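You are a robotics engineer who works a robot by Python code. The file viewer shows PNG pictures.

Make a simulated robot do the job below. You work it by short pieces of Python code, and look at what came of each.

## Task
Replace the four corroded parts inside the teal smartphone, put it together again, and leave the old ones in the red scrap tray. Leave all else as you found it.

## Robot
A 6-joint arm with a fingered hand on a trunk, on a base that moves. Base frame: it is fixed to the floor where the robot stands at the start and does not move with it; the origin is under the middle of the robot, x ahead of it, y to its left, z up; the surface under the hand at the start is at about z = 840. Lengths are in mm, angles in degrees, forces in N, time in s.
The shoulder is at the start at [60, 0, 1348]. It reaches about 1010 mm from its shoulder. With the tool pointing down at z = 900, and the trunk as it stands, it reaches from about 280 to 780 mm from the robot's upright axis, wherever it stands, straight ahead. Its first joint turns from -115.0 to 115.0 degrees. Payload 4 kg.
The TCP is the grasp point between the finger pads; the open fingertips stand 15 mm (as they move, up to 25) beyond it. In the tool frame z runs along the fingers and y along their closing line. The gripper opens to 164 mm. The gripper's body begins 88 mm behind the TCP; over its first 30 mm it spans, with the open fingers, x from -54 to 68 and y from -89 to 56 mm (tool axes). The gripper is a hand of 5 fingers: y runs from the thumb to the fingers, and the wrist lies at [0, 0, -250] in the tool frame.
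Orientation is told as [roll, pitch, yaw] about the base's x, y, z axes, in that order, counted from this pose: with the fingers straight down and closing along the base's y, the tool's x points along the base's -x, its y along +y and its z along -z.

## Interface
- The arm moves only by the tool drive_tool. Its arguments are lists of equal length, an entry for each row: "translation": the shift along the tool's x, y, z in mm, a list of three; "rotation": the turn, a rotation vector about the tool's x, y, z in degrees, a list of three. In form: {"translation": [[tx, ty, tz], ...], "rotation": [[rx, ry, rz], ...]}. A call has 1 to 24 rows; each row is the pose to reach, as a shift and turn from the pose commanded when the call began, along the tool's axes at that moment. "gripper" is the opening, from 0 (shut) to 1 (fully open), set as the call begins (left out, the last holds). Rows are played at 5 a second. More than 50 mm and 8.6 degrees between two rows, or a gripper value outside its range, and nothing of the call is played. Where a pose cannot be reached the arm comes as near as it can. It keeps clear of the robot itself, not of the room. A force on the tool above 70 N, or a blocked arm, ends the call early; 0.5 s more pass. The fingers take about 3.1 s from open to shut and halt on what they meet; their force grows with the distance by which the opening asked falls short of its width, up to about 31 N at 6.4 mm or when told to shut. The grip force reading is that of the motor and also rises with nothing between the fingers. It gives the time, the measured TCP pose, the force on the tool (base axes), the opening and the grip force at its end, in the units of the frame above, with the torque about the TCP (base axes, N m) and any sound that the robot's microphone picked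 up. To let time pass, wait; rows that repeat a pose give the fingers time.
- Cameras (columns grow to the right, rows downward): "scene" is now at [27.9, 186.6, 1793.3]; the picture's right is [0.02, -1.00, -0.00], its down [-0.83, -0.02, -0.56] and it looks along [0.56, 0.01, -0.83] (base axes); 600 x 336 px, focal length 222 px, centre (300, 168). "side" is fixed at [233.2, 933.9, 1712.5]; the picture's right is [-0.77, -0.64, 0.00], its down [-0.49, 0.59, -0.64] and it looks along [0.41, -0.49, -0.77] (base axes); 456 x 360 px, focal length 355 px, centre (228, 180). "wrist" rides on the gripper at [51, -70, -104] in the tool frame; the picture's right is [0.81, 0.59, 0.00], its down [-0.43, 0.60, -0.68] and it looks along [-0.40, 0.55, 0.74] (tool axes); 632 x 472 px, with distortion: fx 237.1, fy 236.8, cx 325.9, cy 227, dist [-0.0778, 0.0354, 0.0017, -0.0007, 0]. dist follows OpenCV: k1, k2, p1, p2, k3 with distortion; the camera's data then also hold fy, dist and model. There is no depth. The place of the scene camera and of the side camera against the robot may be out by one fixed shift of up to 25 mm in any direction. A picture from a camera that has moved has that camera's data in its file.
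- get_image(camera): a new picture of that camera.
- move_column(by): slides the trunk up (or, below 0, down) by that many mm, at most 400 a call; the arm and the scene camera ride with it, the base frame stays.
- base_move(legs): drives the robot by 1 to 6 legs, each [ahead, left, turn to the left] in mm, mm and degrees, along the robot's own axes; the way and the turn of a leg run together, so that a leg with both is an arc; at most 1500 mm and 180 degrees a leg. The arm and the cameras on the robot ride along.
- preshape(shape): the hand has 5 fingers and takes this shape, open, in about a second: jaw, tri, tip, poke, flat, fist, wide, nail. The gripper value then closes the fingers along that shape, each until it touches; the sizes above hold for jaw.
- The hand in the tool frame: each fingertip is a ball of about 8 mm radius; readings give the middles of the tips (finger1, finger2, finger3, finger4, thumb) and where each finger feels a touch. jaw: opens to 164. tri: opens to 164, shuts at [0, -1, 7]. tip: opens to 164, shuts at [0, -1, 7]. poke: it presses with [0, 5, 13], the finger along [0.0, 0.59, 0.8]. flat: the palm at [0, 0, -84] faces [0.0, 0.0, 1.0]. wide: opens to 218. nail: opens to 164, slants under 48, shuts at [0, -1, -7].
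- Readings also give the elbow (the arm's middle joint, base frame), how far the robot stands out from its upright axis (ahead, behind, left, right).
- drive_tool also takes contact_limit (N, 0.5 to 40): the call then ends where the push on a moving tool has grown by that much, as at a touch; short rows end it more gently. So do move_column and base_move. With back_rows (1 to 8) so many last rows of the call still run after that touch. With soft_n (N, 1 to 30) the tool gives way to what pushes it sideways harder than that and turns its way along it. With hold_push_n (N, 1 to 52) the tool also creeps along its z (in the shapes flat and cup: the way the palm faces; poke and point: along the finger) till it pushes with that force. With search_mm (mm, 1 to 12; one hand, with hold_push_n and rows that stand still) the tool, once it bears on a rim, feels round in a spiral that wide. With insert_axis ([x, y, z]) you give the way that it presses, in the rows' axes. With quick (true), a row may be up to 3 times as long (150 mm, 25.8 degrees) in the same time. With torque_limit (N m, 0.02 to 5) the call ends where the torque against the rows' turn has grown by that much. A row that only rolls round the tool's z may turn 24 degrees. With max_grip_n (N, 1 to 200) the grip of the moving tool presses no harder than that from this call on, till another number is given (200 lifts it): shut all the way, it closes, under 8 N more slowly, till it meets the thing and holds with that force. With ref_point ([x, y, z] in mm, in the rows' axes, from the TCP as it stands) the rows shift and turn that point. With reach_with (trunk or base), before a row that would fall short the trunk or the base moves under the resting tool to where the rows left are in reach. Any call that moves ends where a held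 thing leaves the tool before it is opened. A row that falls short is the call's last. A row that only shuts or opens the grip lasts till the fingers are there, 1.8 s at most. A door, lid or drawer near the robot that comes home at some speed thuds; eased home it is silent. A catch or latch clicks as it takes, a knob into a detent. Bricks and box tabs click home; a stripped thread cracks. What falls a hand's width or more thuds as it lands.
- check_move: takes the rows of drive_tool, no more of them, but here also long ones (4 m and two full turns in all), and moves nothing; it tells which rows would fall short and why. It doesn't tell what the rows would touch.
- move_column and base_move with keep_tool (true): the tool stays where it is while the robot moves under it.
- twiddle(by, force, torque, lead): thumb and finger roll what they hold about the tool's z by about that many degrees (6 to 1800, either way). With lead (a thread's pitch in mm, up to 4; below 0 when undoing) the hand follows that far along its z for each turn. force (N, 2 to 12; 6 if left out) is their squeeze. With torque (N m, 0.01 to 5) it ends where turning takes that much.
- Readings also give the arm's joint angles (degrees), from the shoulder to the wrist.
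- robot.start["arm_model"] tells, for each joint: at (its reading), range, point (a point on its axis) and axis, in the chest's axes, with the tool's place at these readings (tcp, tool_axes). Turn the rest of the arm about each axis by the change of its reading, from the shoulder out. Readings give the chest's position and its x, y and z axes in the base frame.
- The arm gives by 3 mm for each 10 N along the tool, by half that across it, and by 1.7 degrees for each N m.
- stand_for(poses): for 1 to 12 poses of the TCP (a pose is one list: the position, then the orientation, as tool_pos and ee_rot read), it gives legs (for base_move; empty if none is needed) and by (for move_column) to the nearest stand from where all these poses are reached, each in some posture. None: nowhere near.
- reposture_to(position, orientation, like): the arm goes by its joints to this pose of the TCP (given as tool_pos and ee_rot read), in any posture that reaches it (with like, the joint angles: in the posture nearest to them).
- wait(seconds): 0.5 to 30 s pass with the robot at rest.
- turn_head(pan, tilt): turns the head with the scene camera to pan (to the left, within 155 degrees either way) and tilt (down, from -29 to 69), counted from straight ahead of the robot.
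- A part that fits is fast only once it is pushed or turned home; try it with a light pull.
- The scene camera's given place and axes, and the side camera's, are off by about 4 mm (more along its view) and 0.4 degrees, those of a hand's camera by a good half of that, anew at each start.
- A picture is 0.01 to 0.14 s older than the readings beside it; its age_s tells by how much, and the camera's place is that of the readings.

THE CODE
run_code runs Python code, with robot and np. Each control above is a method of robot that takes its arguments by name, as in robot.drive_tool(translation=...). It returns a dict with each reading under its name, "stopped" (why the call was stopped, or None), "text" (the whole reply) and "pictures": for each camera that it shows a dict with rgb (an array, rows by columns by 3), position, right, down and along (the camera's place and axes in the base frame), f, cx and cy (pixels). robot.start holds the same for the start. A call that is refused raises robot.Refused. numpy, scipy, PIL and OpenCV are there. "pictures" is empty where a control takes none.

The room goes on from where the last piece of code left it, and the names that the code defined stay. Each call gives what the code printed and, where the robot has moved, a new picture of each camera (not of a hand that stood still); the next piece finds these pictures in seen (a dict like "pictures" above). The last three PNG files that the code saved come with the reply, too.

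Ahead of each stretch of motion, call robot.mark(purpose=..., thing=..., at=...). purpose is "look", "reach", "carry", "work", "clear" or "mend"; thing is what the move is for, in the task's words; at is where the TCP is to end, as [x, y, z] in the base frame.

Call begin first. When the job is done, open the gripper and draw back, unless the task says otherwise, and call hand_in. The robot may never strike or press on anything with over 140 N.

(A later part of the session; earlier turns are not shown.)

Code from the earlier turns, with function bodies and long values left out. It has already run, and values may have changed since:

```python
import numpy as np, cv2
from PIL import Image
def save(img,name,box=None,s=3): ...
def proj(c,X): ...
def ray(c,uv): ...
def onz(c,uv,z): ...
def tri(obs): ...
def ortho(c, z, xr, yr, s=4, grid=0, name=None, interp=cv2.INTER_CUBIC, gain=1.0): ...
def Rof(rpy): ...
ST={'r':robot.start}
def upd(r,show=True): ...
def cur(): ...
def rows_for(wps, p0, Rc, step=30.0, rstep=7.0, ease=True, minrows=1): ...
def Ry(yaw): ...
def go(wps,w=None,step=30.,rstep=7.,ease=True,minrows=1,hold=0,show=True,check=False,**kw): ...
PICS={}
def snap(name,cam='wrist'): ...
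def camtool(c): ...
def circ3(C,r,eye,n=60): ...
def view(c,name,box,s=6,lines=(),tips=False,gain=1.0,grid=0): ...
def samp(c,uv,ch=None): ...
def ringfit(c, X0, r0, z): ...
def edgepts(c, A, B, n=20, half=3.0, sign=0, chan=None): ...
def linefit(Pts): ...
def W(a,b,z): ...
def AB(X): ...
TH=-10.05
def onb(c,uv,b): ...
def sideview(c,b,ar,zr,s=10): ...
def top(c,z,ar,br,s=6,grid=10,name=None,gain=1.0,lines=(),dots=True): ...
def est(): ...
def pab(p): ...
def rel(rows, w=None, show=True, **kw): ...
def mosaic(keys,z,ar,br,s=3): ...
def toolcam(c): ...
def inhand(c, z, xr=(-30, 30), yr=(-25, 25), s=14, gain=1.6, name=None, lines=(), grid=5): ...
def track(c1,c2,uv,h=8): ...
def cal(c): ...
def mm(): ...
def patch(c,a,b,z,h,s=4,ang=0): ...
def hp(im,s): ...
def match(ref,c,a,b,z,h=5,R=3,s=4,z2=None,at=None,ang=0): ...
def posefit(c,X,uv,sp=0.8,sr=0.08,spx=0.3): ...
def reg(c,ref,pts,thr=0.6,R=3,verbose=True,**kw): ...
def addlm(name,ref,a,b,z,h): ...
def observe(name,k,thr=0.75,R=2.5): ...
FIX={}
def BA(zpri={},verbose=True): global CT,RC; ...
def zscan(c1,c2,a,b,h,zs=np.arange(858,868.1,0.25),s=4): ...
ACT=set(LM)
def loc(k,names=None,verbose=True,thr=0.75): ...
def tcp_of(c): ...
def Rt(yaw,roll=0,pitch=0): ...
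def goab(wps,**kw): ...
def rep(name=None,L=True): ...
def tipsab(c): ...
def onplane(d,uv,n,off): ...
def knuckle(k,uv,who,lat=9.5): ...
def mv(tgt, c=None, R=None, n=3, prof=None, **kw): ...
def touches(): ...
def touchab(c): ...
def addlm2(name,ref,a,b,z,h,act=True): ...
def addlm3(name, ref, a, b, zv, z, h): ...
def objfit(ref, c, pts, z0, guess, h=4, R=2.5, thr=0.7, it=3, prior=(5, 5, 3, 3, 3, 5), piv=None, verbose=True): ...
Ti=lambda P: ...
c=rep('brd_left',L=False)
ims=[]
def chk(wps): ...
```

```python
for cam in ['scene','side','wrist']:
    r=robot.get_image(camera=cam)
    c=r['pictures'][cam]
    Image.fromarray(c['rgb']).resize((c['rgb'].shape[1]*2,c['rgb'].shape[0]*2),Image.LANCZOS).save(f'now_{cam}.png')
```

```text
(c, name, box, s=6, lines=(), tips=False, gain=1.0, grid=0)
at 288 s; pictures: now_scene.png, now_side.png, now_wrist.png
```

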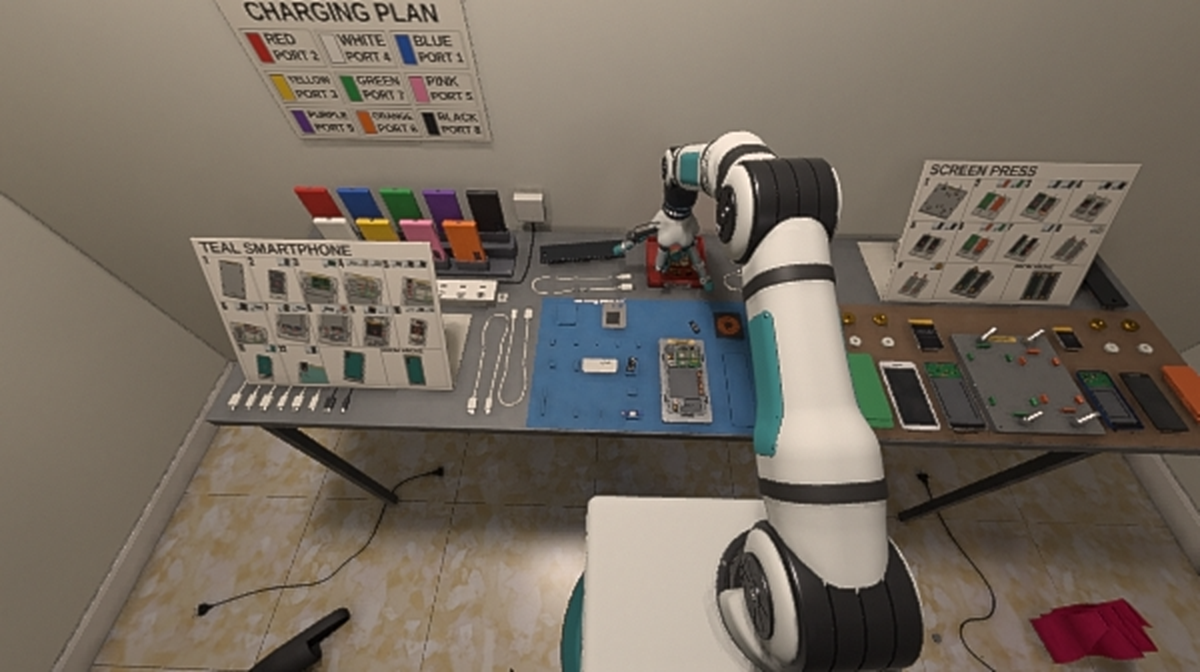

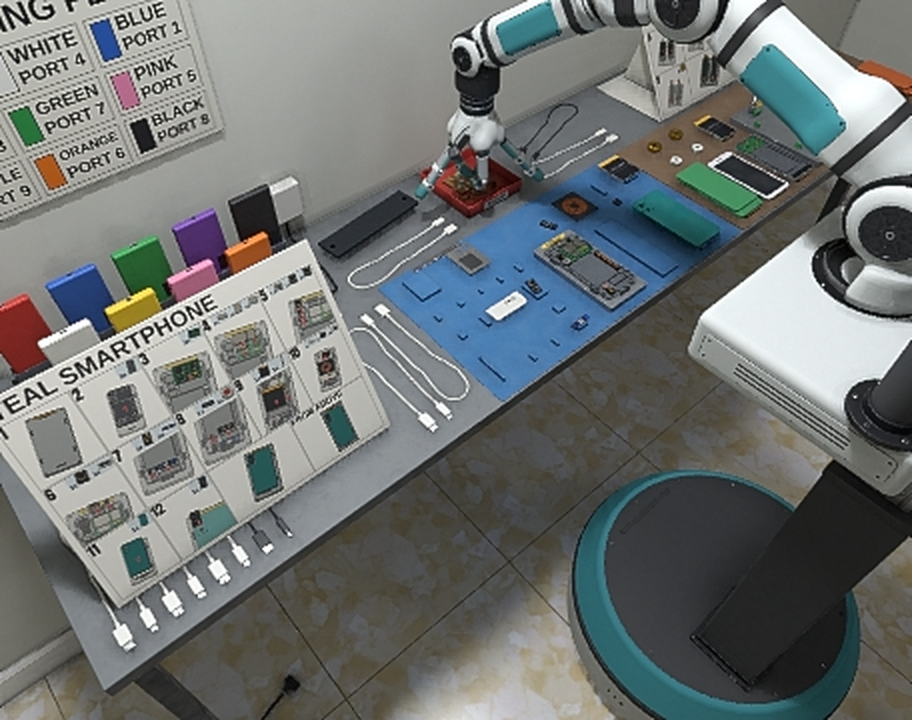

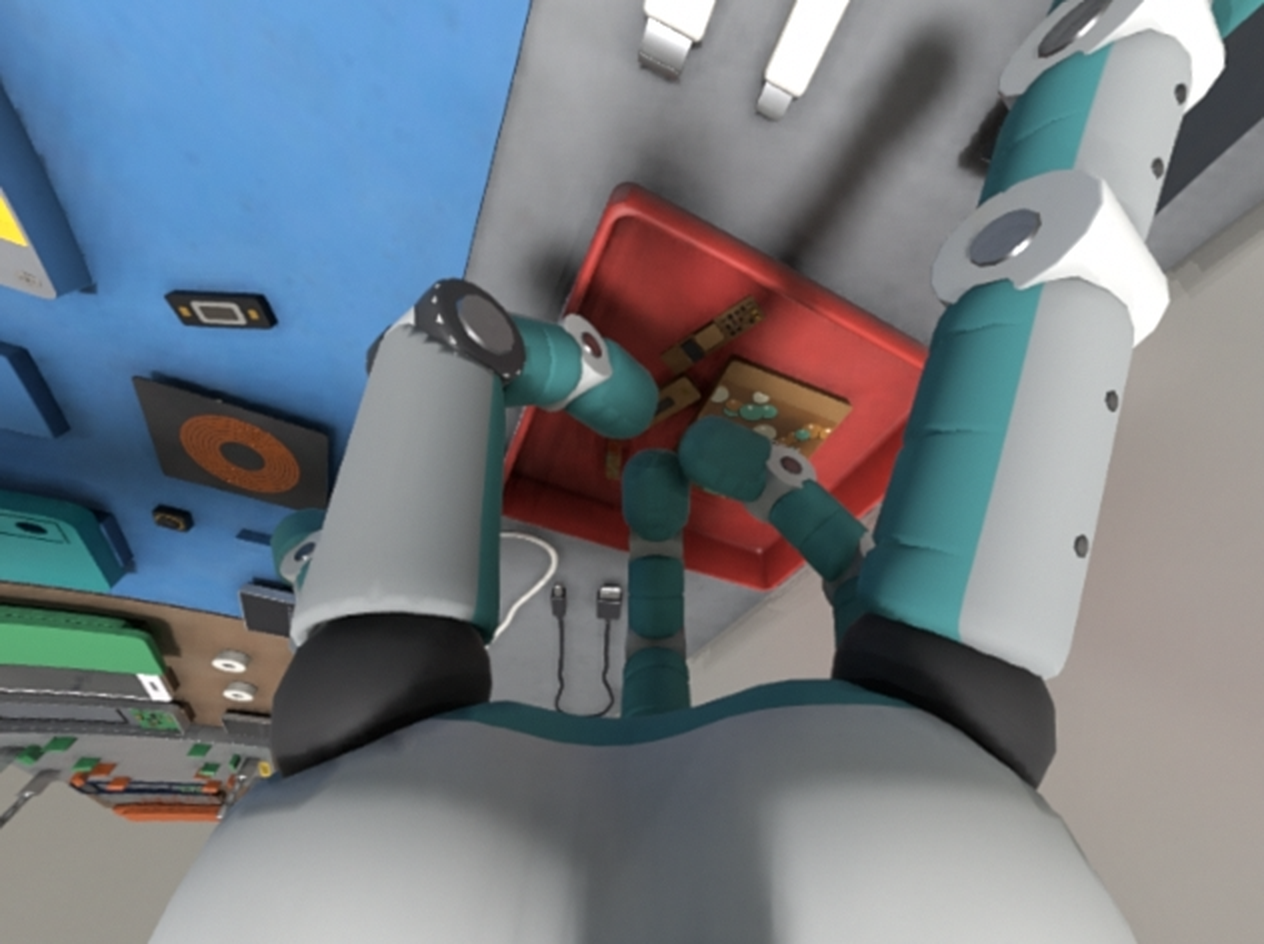

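```python
c=robot.get_image(camera='side')['pictures']['side']
acc=np.zeros(c['rgb'].shape); 
for i in range(4): acc+=robot.get_image(camera='side')['pictures']['side']['rgb']
im=(acc/4).astype(np.uint8)
src=np.float32([[-13,198],[153,120],[195,214],[58,303]]); dst=np.float32([[0,0],[1400,0],[1400,1000],[0,1000]])
H=cv2.getPerspectiveTransform(src,dst)
Image.fromarray(cv2.warpPerspective(im,H,(1400,1000),flags=cv2.INTER_LANCZOS4)).save('card_side.png')
acc=0
for i in range(4): acc=acc+robot.get_image(camera='scene')['pictures']['scene']['rgb'].astype(float)
im=(acc/4).astype(np.uint8)
src=np.float32([[95,118],[215,120],[226,194],[123,192]])
H=cv2.getPerspectiveTransform(src,dst)
Image.fromarray(cv2.warpPerspective(im,H,(1400,1000),flags=cv2.INTER_LANCZOS4)).save('card_scene.png')
top(FIX['in1a'],865,(-90,90),(-50,50),s=6,name='in1a.png',gain=1.4)
```

```text
at 288 s; pictures: card_side.png, card_scene.png, in1a.png
```

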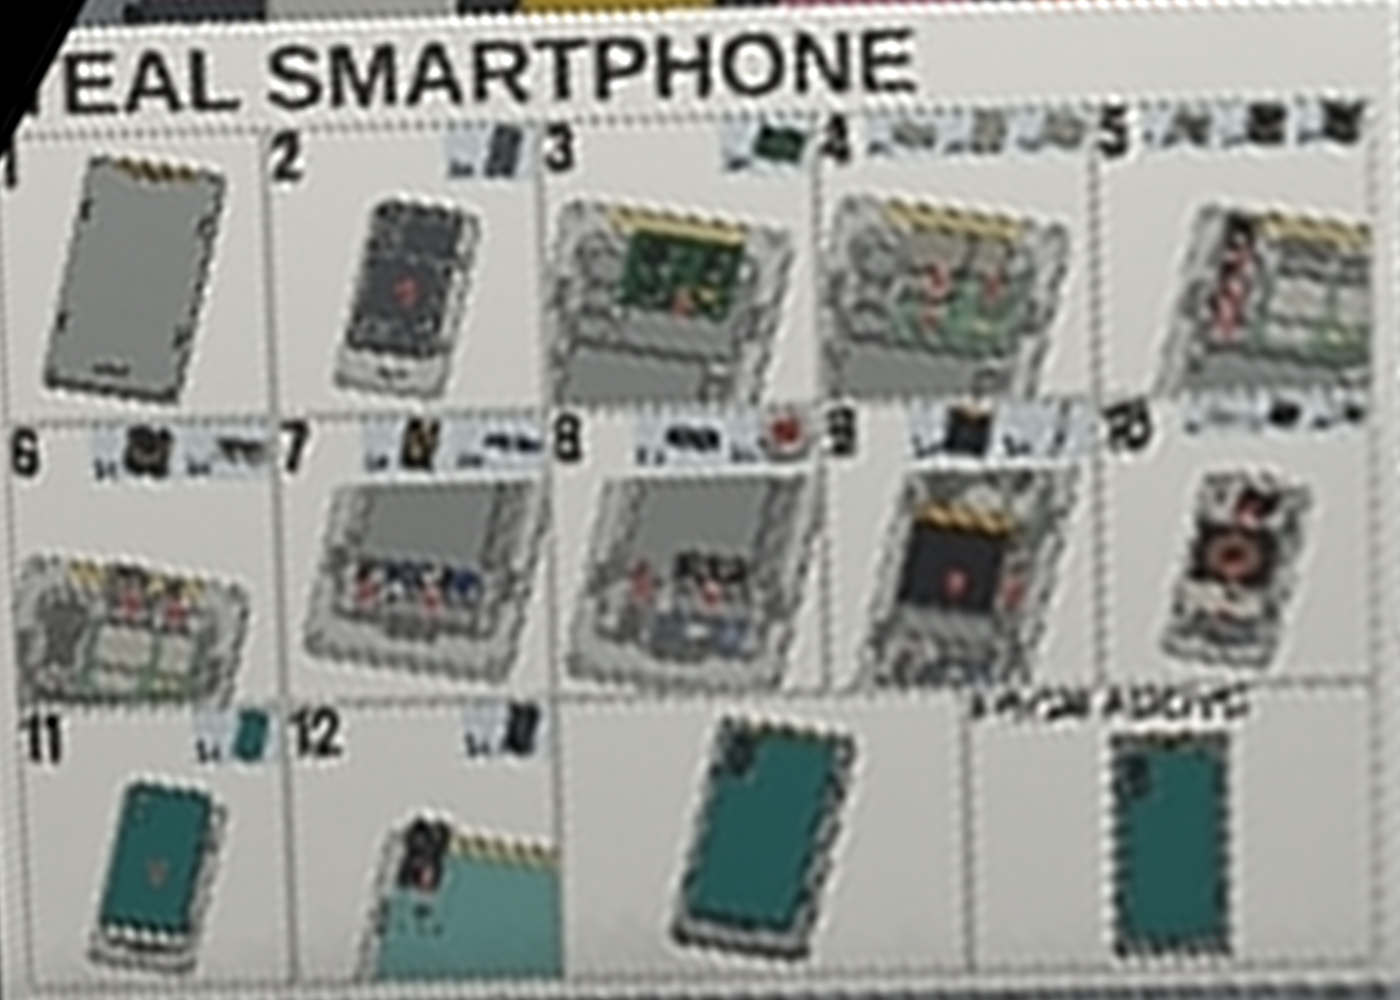

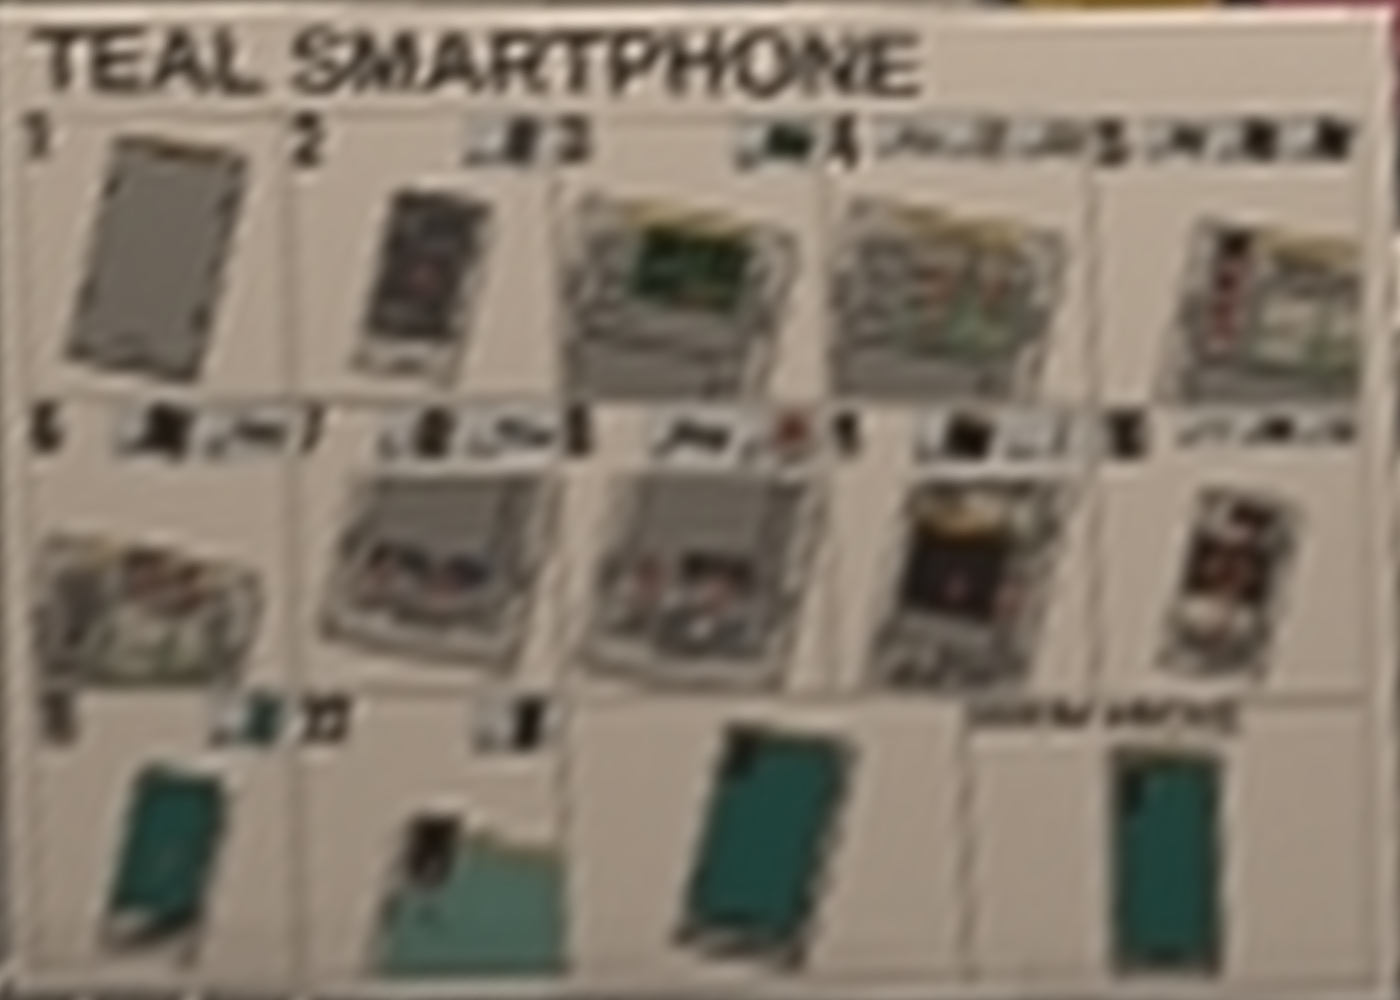

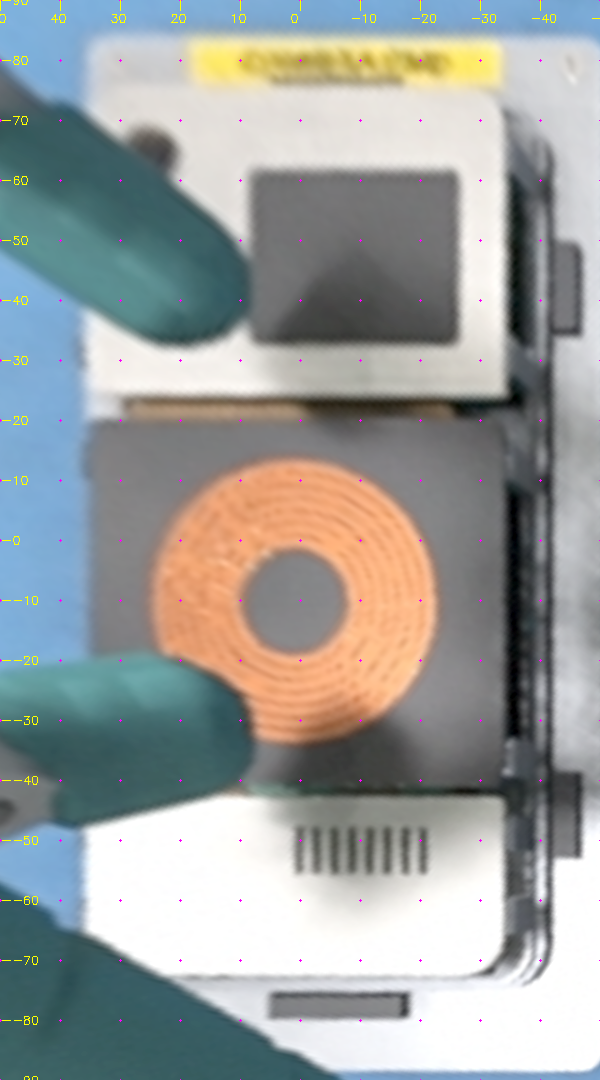

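```python
def bestviews(a,b,z,n=8):
    out=[]
    for k in PICS:
        try: c=FIX.get(k) or cal(k)
        except Exception: continue
        if c['rgb'].shape[1]!=632: continue
        u=proj(c,W(a,b,z))
        if 15<u[0]<617 and 15<u[1]<330: out.append((np.linalg.norm(W(a,b,z)-c['position']).round(0),k,u.round(0).tolist()))
    return sorted(out)[:n]
for x in bestviews(95.8,-182.7,846,14): print(x)
```

```text
(np.float64(176.0), 'coil_onpad', [192.0, 202.0])
(np.float64(178.0), 'coil_overpad', [193.0, 193.0])
(np.float64(193.0), 'coil_parked', [206.0, 183.0])
(np.float64(221.0), 'cover_onpad', [247.0, 279.0])
(np.float64(222.0), 'cover_released', [248.0, 279.0])
(np.float64(225.0), 'fall5', [29.0, 162.0])
(np.float64(225.0), 'fall6', [31.0, 161.0])
(np.float64(225.0), 'in1a', [58.0, 93.0])
(np.float64(229.0), 'cover_overpad', [246.0, 275.0])
(np.float64(231.0), 'fall4', [52.0, 150.0])
(np.float64(233.0), 'fall3', [58.0, 151.0])
(np.float64(238.0), 'cover_left', [253.0, 255.0])
(np.float64(240.0), 'fall2', [73.0, 143.0])
(np.float64(247.0), 'w2', [321.0, 150.0])
at 288 s; pictures: none, as the robot has not moved
```

```python
g=lambda k: FIX.get(k) or cal(k)
A=top(g('coil_parked'),846,(40,140),(-240,-130),s=6,gain=1.4)
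B=top(g('cover_left'),857,(40,140),(-240,-130),s=6,gain=1.4)
Image.fromarray(np.hstack([A,B])).save('a.png')
ims=[top(g(k),858,(40,85),(0,45),s=12,gain=1.7,grid=5) for k in ['cam_overtray','fall1']]
Image.fromarray(np.hstack(ims)).save('b.png')
ims=[top(g(k),862.9,(40,85),(0,45),s=12,gain=1.7,grid=5) for k in ['in2','cam_above']]
Image.fromarray(np.hstack(ims)).save('c.png')
for k in ['cam_above','cam_touch','cam_grip','cam2_touch2','cam2_grip','cam_overtray','fall1','fall2','fall3','fall4','fall5','fall6']:
    print(k,tcp_of(g(k)),np.array(PICS[k]['tips']).round(1).tolist())
```

```text
cam_above (array([ 61.48,  26.66, 876.61]), array([  -0.2 ,   -5.51, -134.75])) [[111.6, -36.0, -9.9], [10.3, 13.4, -7.5], [-10.3, 14.5, -6.2], [-112.0, -35.9, -9.3], [-0.3, -16.5, -7.4]]
cam_touch (array([ 63.53,  25.05, 860.95]), array([  -0.2 ,   -5.5 , -134.76])) [[111.6, -36.0, -9.9], [10.3, 13.4, -7.5], [-9.7, 14.4, -7.4], [-112.7, -37.2, -11.0], [-0.1, -18.2, -8.1]]
cam_grip (array([ 64.39,  25.46, 860.62]), array([  -0.31,   -5.51, -134.75])) [[96.4, -30.4, 1.7], [6.7, 10.5, -8.2], [-7.3, 9.5, -7.5], [-90.3, -29.4, 4.9], [-0.2, -14.8, -9.0]]
cam2_touch2 (array([ 65.61,  28.41, 859.69]), array([  -0.18,   -5.69, -134.69])) [[111.0, -36.2, -9.5], [9.0, 13.9, -8.0], [-10.4, 12.3, -8.0], [-112.1, -36.6, -10.9], [-0.7, -16.5, -7.8]]
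cam2_grip (array([ 65.68,  29.24, 859.67]), array([  -0.19,   -5.49, -134.65])) [[100.2, -33.1, 0.3], [7.3, 8.8, -8.0], [-10.2, 14.3, -7.6], [-99.5, -32.5, 1.0], [-0.2, -13.1, -7.6]]
cam_overtray (array([166.8 ,  15.42, 901.03]), array([  -0.41,   -2.1 , -124.96])) [[111.9, -36.5, -9.6], [5.2, 6.0, -6.4], [-8.4, 9.2, -7.3], [-111.2, -36.0, -10.1], [0.1, -6.1, -7.6]]
fall1 (array([146.62,  -6.79, 880.9 ]), array([  -0.01,   -0.2 , -130.14])) [[113.4, -37.3, -10.4], [15.2, 20.3, -8.1], [-13.7, 20.1, -7.2], [-113.3, -37.3, -10.8], [0.1, -25.0, -6.8]]
fall2 (array([146.43, -11.92, 886.42]), array([  0.1 ,  -3.8 , -63.96])) [[113.4, -37.3, -10.4], [52.7, 71.4, 7.9], [-50.2, 70.4, 6.4], [-113.3, -37.3, -10.8], [-0.7, -87.7, 6.8]]
fall3 (array([144.48, -11.31, 874.38]), array([  0.  ,  -3.9 , -63.46])) [[107.9, -34.9, -7.0], [5.9, 4.0, 1.5], [-5.9, 3.9, 0.4], [-106.9, -34.8, -5.7], [0.1, -5.9, -2.3]]
fall4 (array([146.54, -11.73, 872.18]), array([  0.  ,  -3.9 , -63.46])) [[113.4, -36.5, -11.4], [13.8, 18.9, 6.1], [-13.4, 20.0, 6.5], [-112.1, -36.4, -11.1], [-0.1, -22.4, 6.3]]
fall5 (array([145.39, -10.85, 858.17]), array([  0.  ,  -3.9 , -63.44])) [[113.4, -36.5, -11.4], [12.5, 18.1, 6.3], [-13.4, 20.0, 6.5], [-112.1, -36.4, -11.1], [-0.1, -22.4, 6.3]]
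fall6 (array([144.88, -11.  , 858.7 ]), array([ -0.1 ,  -4.01, -63.24])) [[94.8, -31.0, 3.2], [6.9, 8.5, 6.7], [-6.0, 6.8, 7.2], [-89.2, -28.5, 5.3], [0.1, -9.6, 7.1]]
at 288 s; pictures: a.png, b.png, c.png
```

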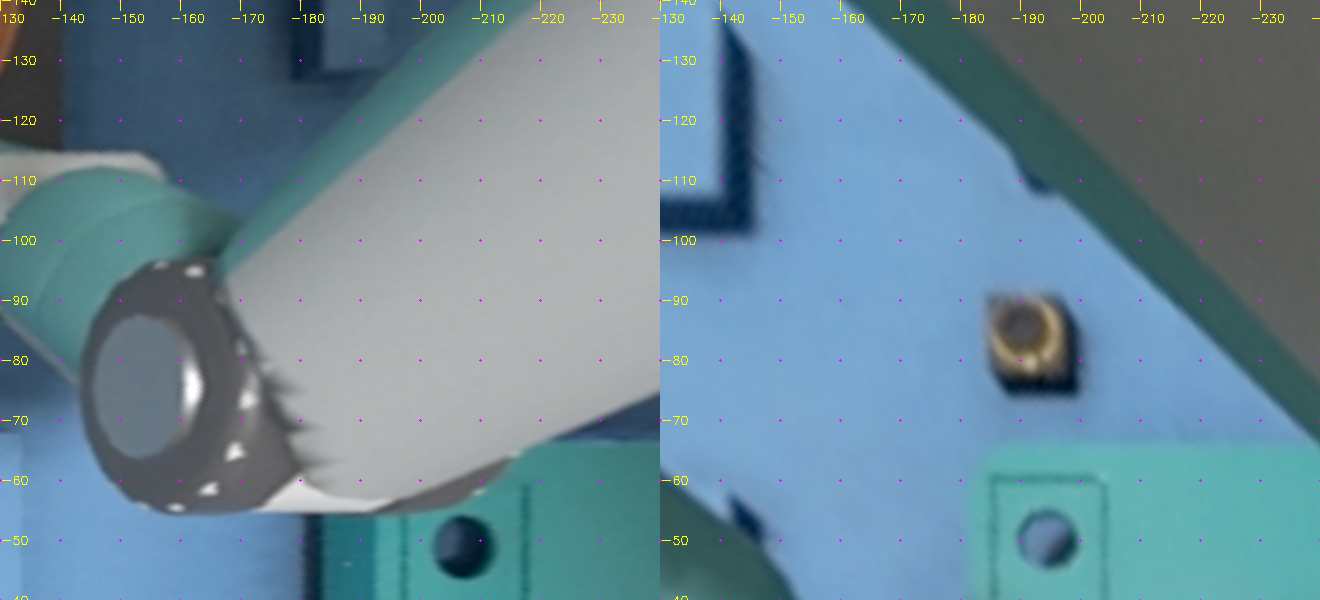

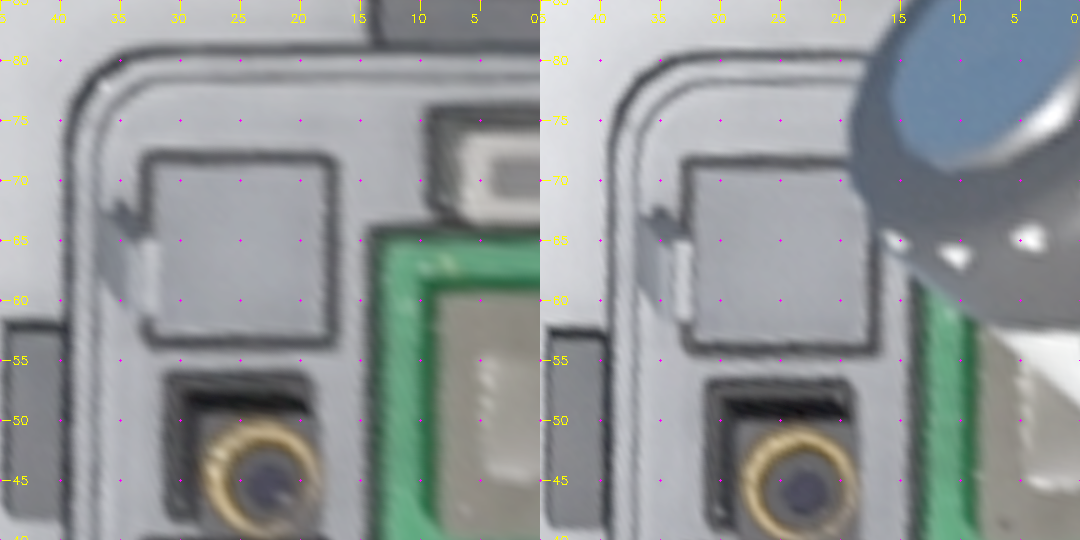

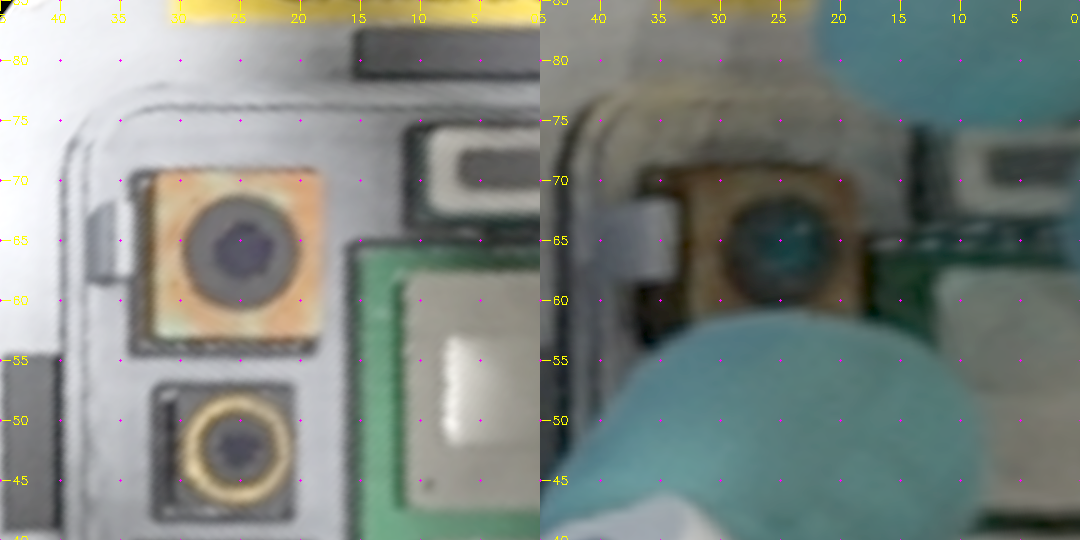

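```python
for n in ['spkN1','spkN2']: print(n, n in ACT)
robot.mark(purpose='reach',thing='new camera module',at=W(97.5,-182.6,844).tolist())
r=goab([(200,-70,892,-103),(110,-170,876,-89),(97.5,-182.6,862,-87.5)],w=18,step=40,rstep=8)
c=rep('ncam_above')
A=top(c,846.3,(75,120),(-205,-160),s=14,gain=1.6,grid=5)
Image.fromarray(A).save('a.png')
```

```text
spkN1 True
spkN2 True
t 291.4 pos [700.3, -111.6, 862.7] rot [-0.2, 0.2, -97.8] F [0.7, -0.1, 0.4] M [0.01, 0.01, 0.01] w 17.4 g 0.0 stop None
   > joints allow a turn about the tool's z of: [190.0, -150.0]
at [  98.76 -181.22  862.7 ] yaw -87.75 tips [[112.0, -35.9, -9.1], [9.4, 13.2, -8.0], [-9.6, 13.6, -7.2], [-113.0, -36.9, -10.9], [-0.7, -17.1, -6.9]]
loc: too few ['spkN1']
at 291 s; pictures: scene, wrist, side, a.png
```

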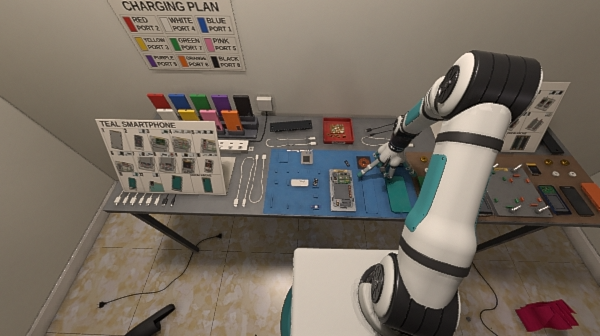

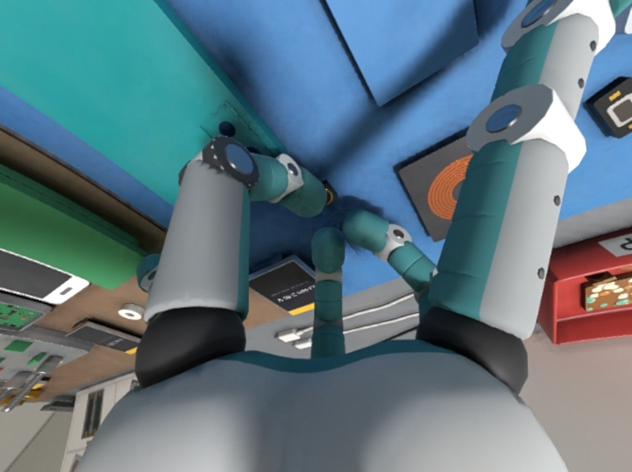

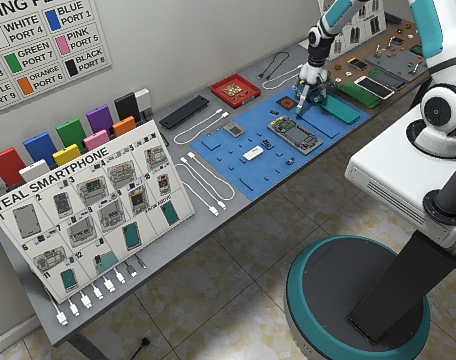

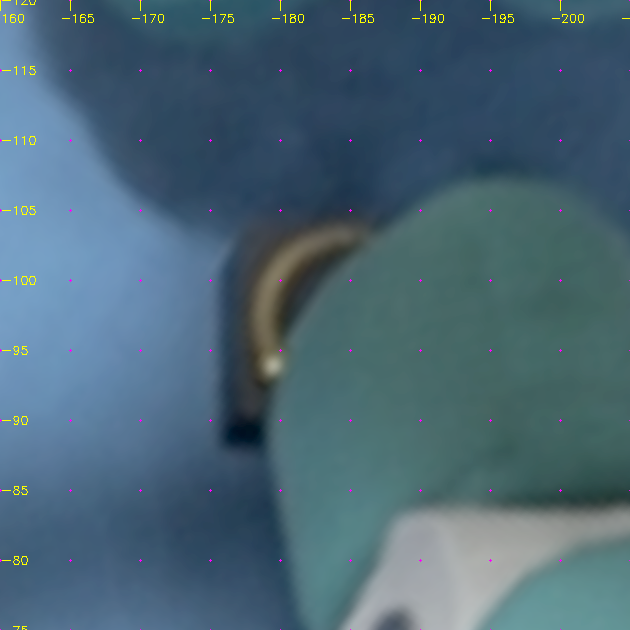

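```python
def boxl(a,b,z0,z1,la,lb,rot=0):
    t=np.radians(rot); M=np.array([[np.cos(t),-np.sin(t)],[np.sin(t),np.cos(t)]])
    P=np.array([[1,1],[1,-1],[-1,-1],[-1,1],[1,1]])*[la/2,lb/2]@M.T+[a,b]
    L=[[W(p[0],p[1],z) for p in P] for z in (z0,z1)]
    L+=[[W(p[0],p[1],z0),W(p[0],p[1],z1)] for p in P[:4]]
    return L
def crops(keys,X,lines,half=16,s=12,gain=1.7,name='a.png',ncol=3):
    ims=[]
    for k in keys:
        c=g(k); u=proj(c,X).round().astype(int)
        cc=dict(c); 
        box=(u[0]-half,u[1]-half,u[0]+half,u[1]+half)
        im=view(cc,None,box,s,lines=lines,gain=gain); cv2.putText(im,k,(4,14),0,0.5,(255,255,0),1); ims.append(im)
    while len(ims)%ncol: ims.append(np.zeros_like(ims[0]))
    Image.fromarray(np.vstack([np.hstack(ims[i:i+ncol]) for i in range(0,len(ims),ncol)])).save(name)
print([x[1] for x in bestviews(95.8,-182.7,846,60)])
crops(['ncam_above','cover_left','fall5','in1a','w2','brd_left'],W(96,-183,845),boxl(95.8,-182.7,841.5,846.3,14,14,2.5)[1:2])
```

```text
['ncam_above', 'coil_onpad', 'coil_overpad', 'coil_parked', 'cover_onpad', 'cover_released', 'fall5', 'fall6', 'in1a', 'cover_overpad', 'fall4', 'fall3', 'cover_left', 'fall2', 'w2', 'coil4_open', 'coil2_grip', 'coil2_touch2', 'coil3_grip', 'coil3_touch', 'coil2_touch', 'coil2_up', 'coil3_above', 'coil2_above', 'coil4_above', 'coil5_above2', 'coil5_grip', 'coil5_touch', 'bat2_grip', 'bat2_touch', 'coil5_above', 'coil_loose2', 'bat2_above', 'bat_grip', 'coil5_up', 'bat_touch', 'top_touch', 'top_grip', 'bat_above', 'top_ref', 'bat_pull', 'top_pull', 'fall1', 'top2_grip', 'top2_touch', 'top2_above', 'top_above', 'bat2_up', 'in2', 'top2_up', 'cam_grip', 'cam_pull', 'cam_touch', 'cam2_above', 'cam2_touch', 'cam2_touch2', 'cam2_pull', 'cam_overtray', 'spk_left', 'cam_above']
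at 291 s; pictures: a.png
```

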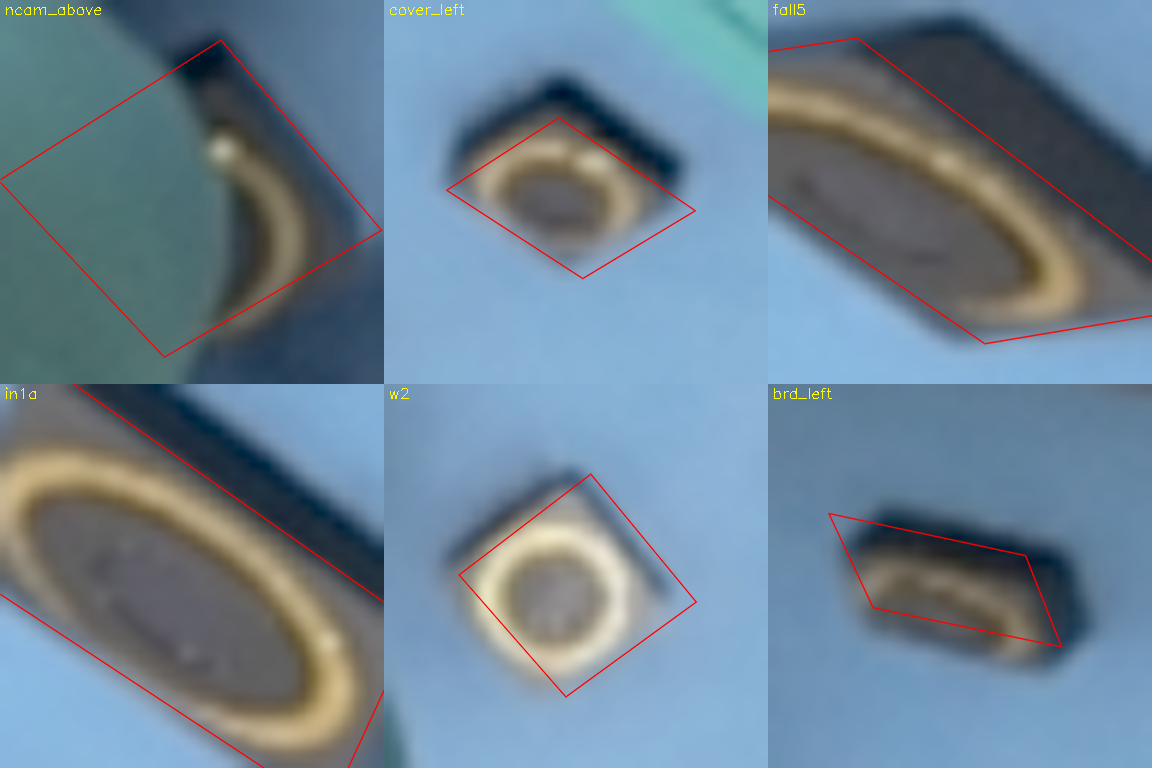

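```python
X0=W(96,-183,845)
obs=[]
for k,(x,y) in {'cover_left':(176,196),'w2':(169,216),'brd_left':(182,231),'in1a':(165,214),'fall5':(137,205),'ncam_above':(191,228)}.items():
    c=g(k); u=proj(c,X0).round(); obs.append((c,u-16+np.array([x,y])/12.)); print(k,pab(c['position']),pab(onz(c,obs[-1][1],847)[0]))
X,res=tri(obs); print(pab(X),res)
```

```text
cover_left [ -63.26 -280.97  993.64] [  95.35 -184.07  847.  ]
w2 [  30.86 -261.41 1070.59] [  97.9  -183.33  847.  ]
brd_left [ 241.36   98.68 1000.19] [  95.63 -186.97  847.  ]
in1a [ -53.55 -115.75 1000.82] [  96.23 -182.64  847.  ]
fall5 [ 58.1    8.33 958.61] [  95.76 -182.89  847.  ]
ncam_above [  27.76 -135.11  967.14] [  96.54 -183.22  847.  ]
[  96.62 -183.48  847.09] [array([-0.5,  0.9]), array([ 0.9, -0.8]), array([ 0.4, -1.5]), array([-2.4, -1. ]), array([0.8, 1.5]), array([-0.3,  0.4])]
at 291 s; pictures: none, as the robot has not moved
```

```python
r=mv((98.3,-183.3,844.2),c,R=Rt(-87.5),prof=[(0.7,0.35),(1,0.7),(1,0.9),(1,1)],contact_limit=2.5)
c=rep('ncam_touch',L=False); touchab(c)
A=top(c,846.6,(75,120),(-205,-160),s=14,gain=1.8,grid=5,lines=[np.array([pab(p) for p in boxl(96.6,-183.4,841.5,846.3,14,14,2.5)[1]])])
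Image.fromarray(A).save('a.png'); print(tipsab(c))
```

```text
cmd d [ -0.46  -2.08 -18.5 ]
t 292.8 pos [699.4, -112.6, 850.6] rot [-0.3, 0.1, -97.8] F [1.1, 1.4, 1.7] M [-0.02, 0.05, -0.02] w 18.1 g 0.0 stop stopped in row 4: the force on the tool changed by as much as was asked; the commanded pose now lies on the row's line, as far along as the tool got
   > touch: [-, -, -, -, [-4.5, -37.7, -6.2]]
   > joints allow a turn about the tool's z of: [190.0, -150.0]
   > stopped in row 4: the force on the tool changed by as much as was asked; the commanded pose now lies on the row's line, as far along as the tool got
at [  98.05 -182.36  850.6 ] yaw -87.75 tips [[112.0, -35.9, -9.1], [9.4, 13.2, -8.0], [-9.6, 13.6, -7.2], [-113.0, -36.9, -10.9], [-0.8, -16.9, -8.1]]
  touch th [  60.59 -188.35  856.99] off [ -3.7 -20.8   1.9]
[[  57.83  -71.87  860.08]
 [ 110.91 -172.46  858.55]
 [ 112.05 -191.43  857.71]
 [  65.67 -296.74  861.5 ]
 [  81.23 -183.84  858.79]]
at 293 s; pictures: scene, wrist, side, a.png
```

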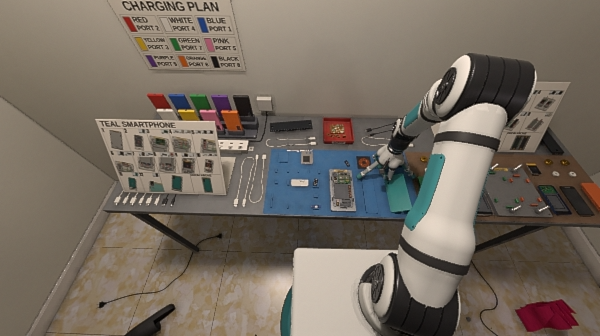

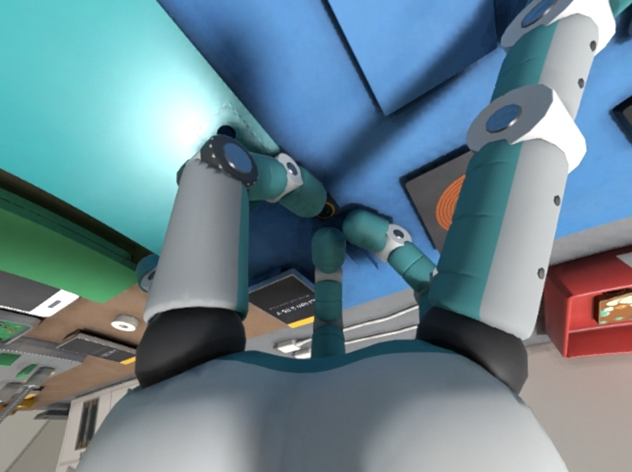

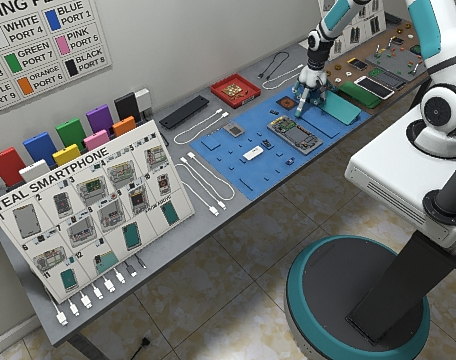

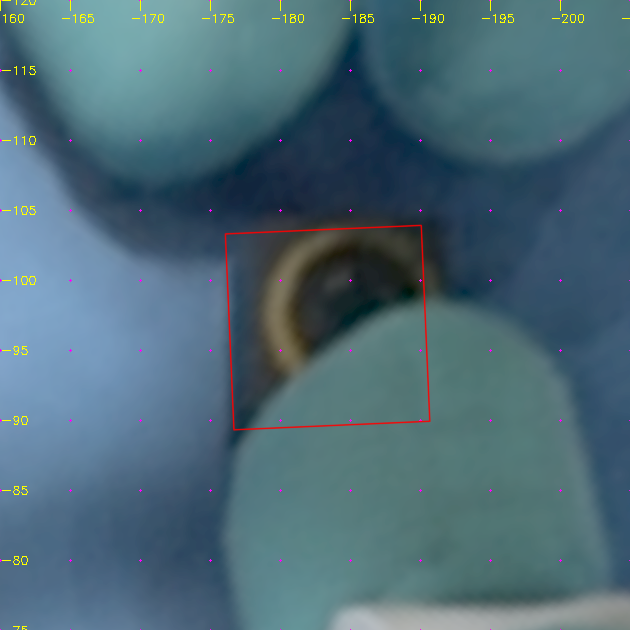

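```python
c0=cal('ncam_above'); d=toolcam(c0)
def onplane(d,uv,n,k):
    v=ray(d,np.array(uv,float))[0]; p=np.array(d['position']); t=(k-p@n)/(v@n); return p+t*v
for nm,uv in [('th DIP',(290.5,167.5)),('th PIP',(236.5,157.5))]:
    for k in (8,9.5,11): print(nm,k,onplane(d,uv,np.array([1.,0,0]),k).round(1))
n2=np.array([0.809,-0.588,0])
for k in (8,9.5): 
    p=onplane(d,(398.5,236),n2,k); print('f2 DIP',p.round(1),'radial',p@np.array([0.588,0.809,0]))
view(c0,'a.png',(170,100,470,380),4,gain=1.5,tips=True,grid=20)
A=top(c0,857.5,(-20,90),(-270,-160),s=6,gain=1.2); B=top(cal('ncam_touch'),857.5,(-20,90),(-270,-160),s=6,gain=1.2)
Image.fromarray(np.hstack([A,B])).save('b.png')
```

```text
th DIP 8 [  8. -39. -14.]
th DIP 9.5 [  9.5 -40.1 -17.3]
th DIP 11 [ 11.  -41.2 -20.5]
th PIP 8 [  8.  -59.4 -37.9]
th PIP 9.5 [  9.5 -59.8 -40.3]
th PIP 11 [ 11.  -60.2 -42.8]
f2 DIP [ 28.   24.9 -14.5] radial 36.639312576751756
f2 DIP [ 28.4  23.  -16.4] radial 35.32028221287608
at 293 s; pictures: a.png, b.png
```

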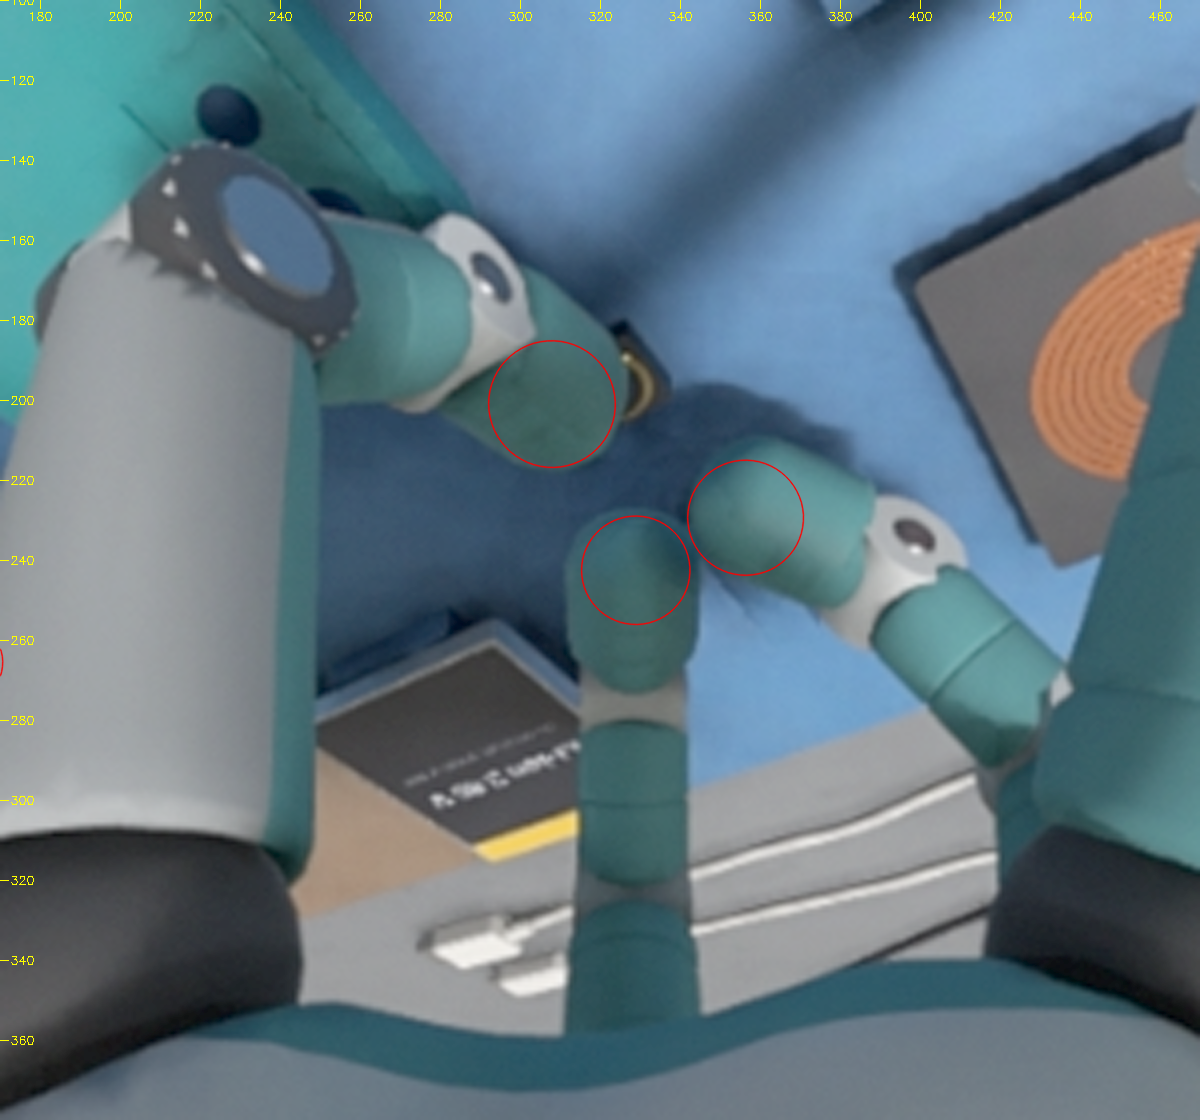

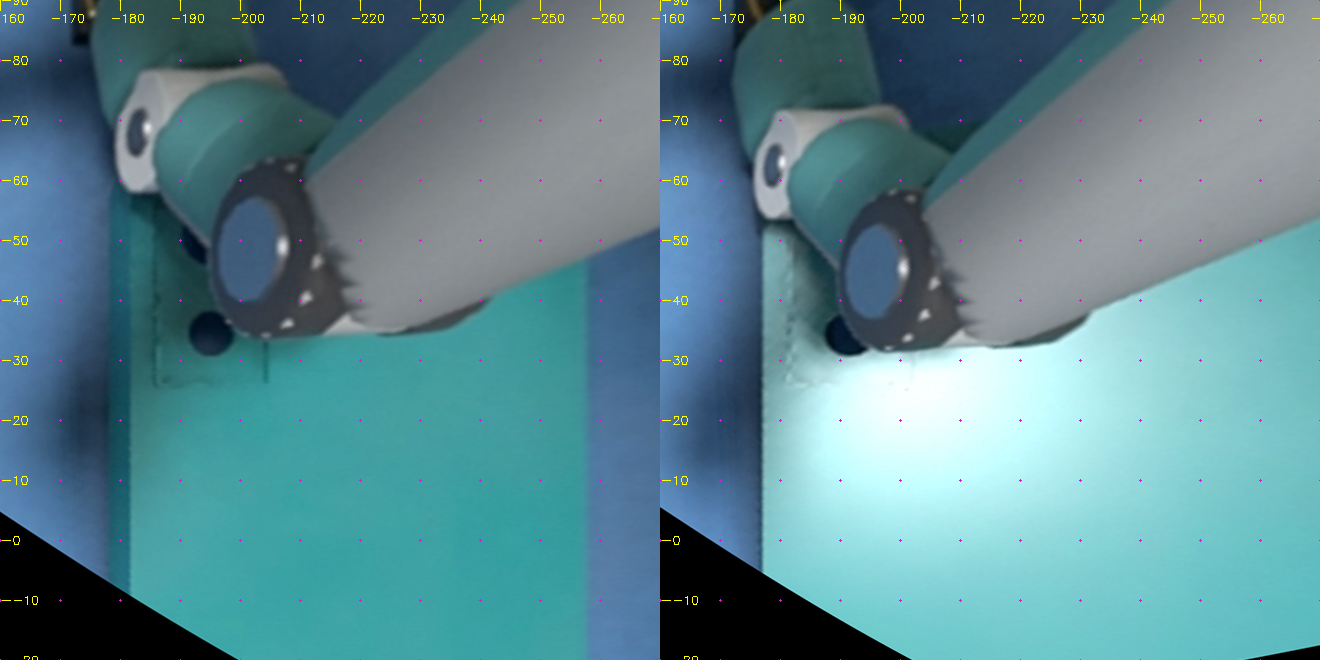

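```python
robot.mark(purpose='mend',thing='new camera module (thumb off the parked back cover)',at=W(97.5,-183.5,861).tolist())
r=rel([(0.1,0,0.7),(0.2,0,1.4),(0.3,0,2.1),(0.4,0,2.8),(0.5,0,3.5),(0.6,0,4.2),(0.7,0,5),(0.8,0,6),(0.9,0,7.5),(1,0,9.5),(1,0,12)])
c=rep('ncam_up',L=False)
A=top(cal('ncam_above'),857.5,(-40,90),(-270,-160),s=5,gain=1.2); B=top(c,857.5,(-40,90),(-270,-160),s=5,gain=1.2)
Image.fromarray(np.hstack([A,B])).save('b.png')
```

```text
t 295.3 pos [698.8, -113.3, 863.4] rot [0.2, -0.1, -97.4] F [-0.1, 0.5, 0.2] M [0.02, 0.0, -0.01] w 17.2 g 0.1 stop None
   > joints allow a turn about the tool's z of: [190.0, -150.0]
at [  97.58 -183.15  863.4 ] yaw -87.35 tips [[112.0, -35.9, -9.1], [9.4, 13.2, -8.0], [-9.6, 13.6, -7.2], [-113.0, -36.9, -10.9], [-0.3, -17.0, -6.3]]
at 295 s; pictures: scene, wrist, side, b.png
```

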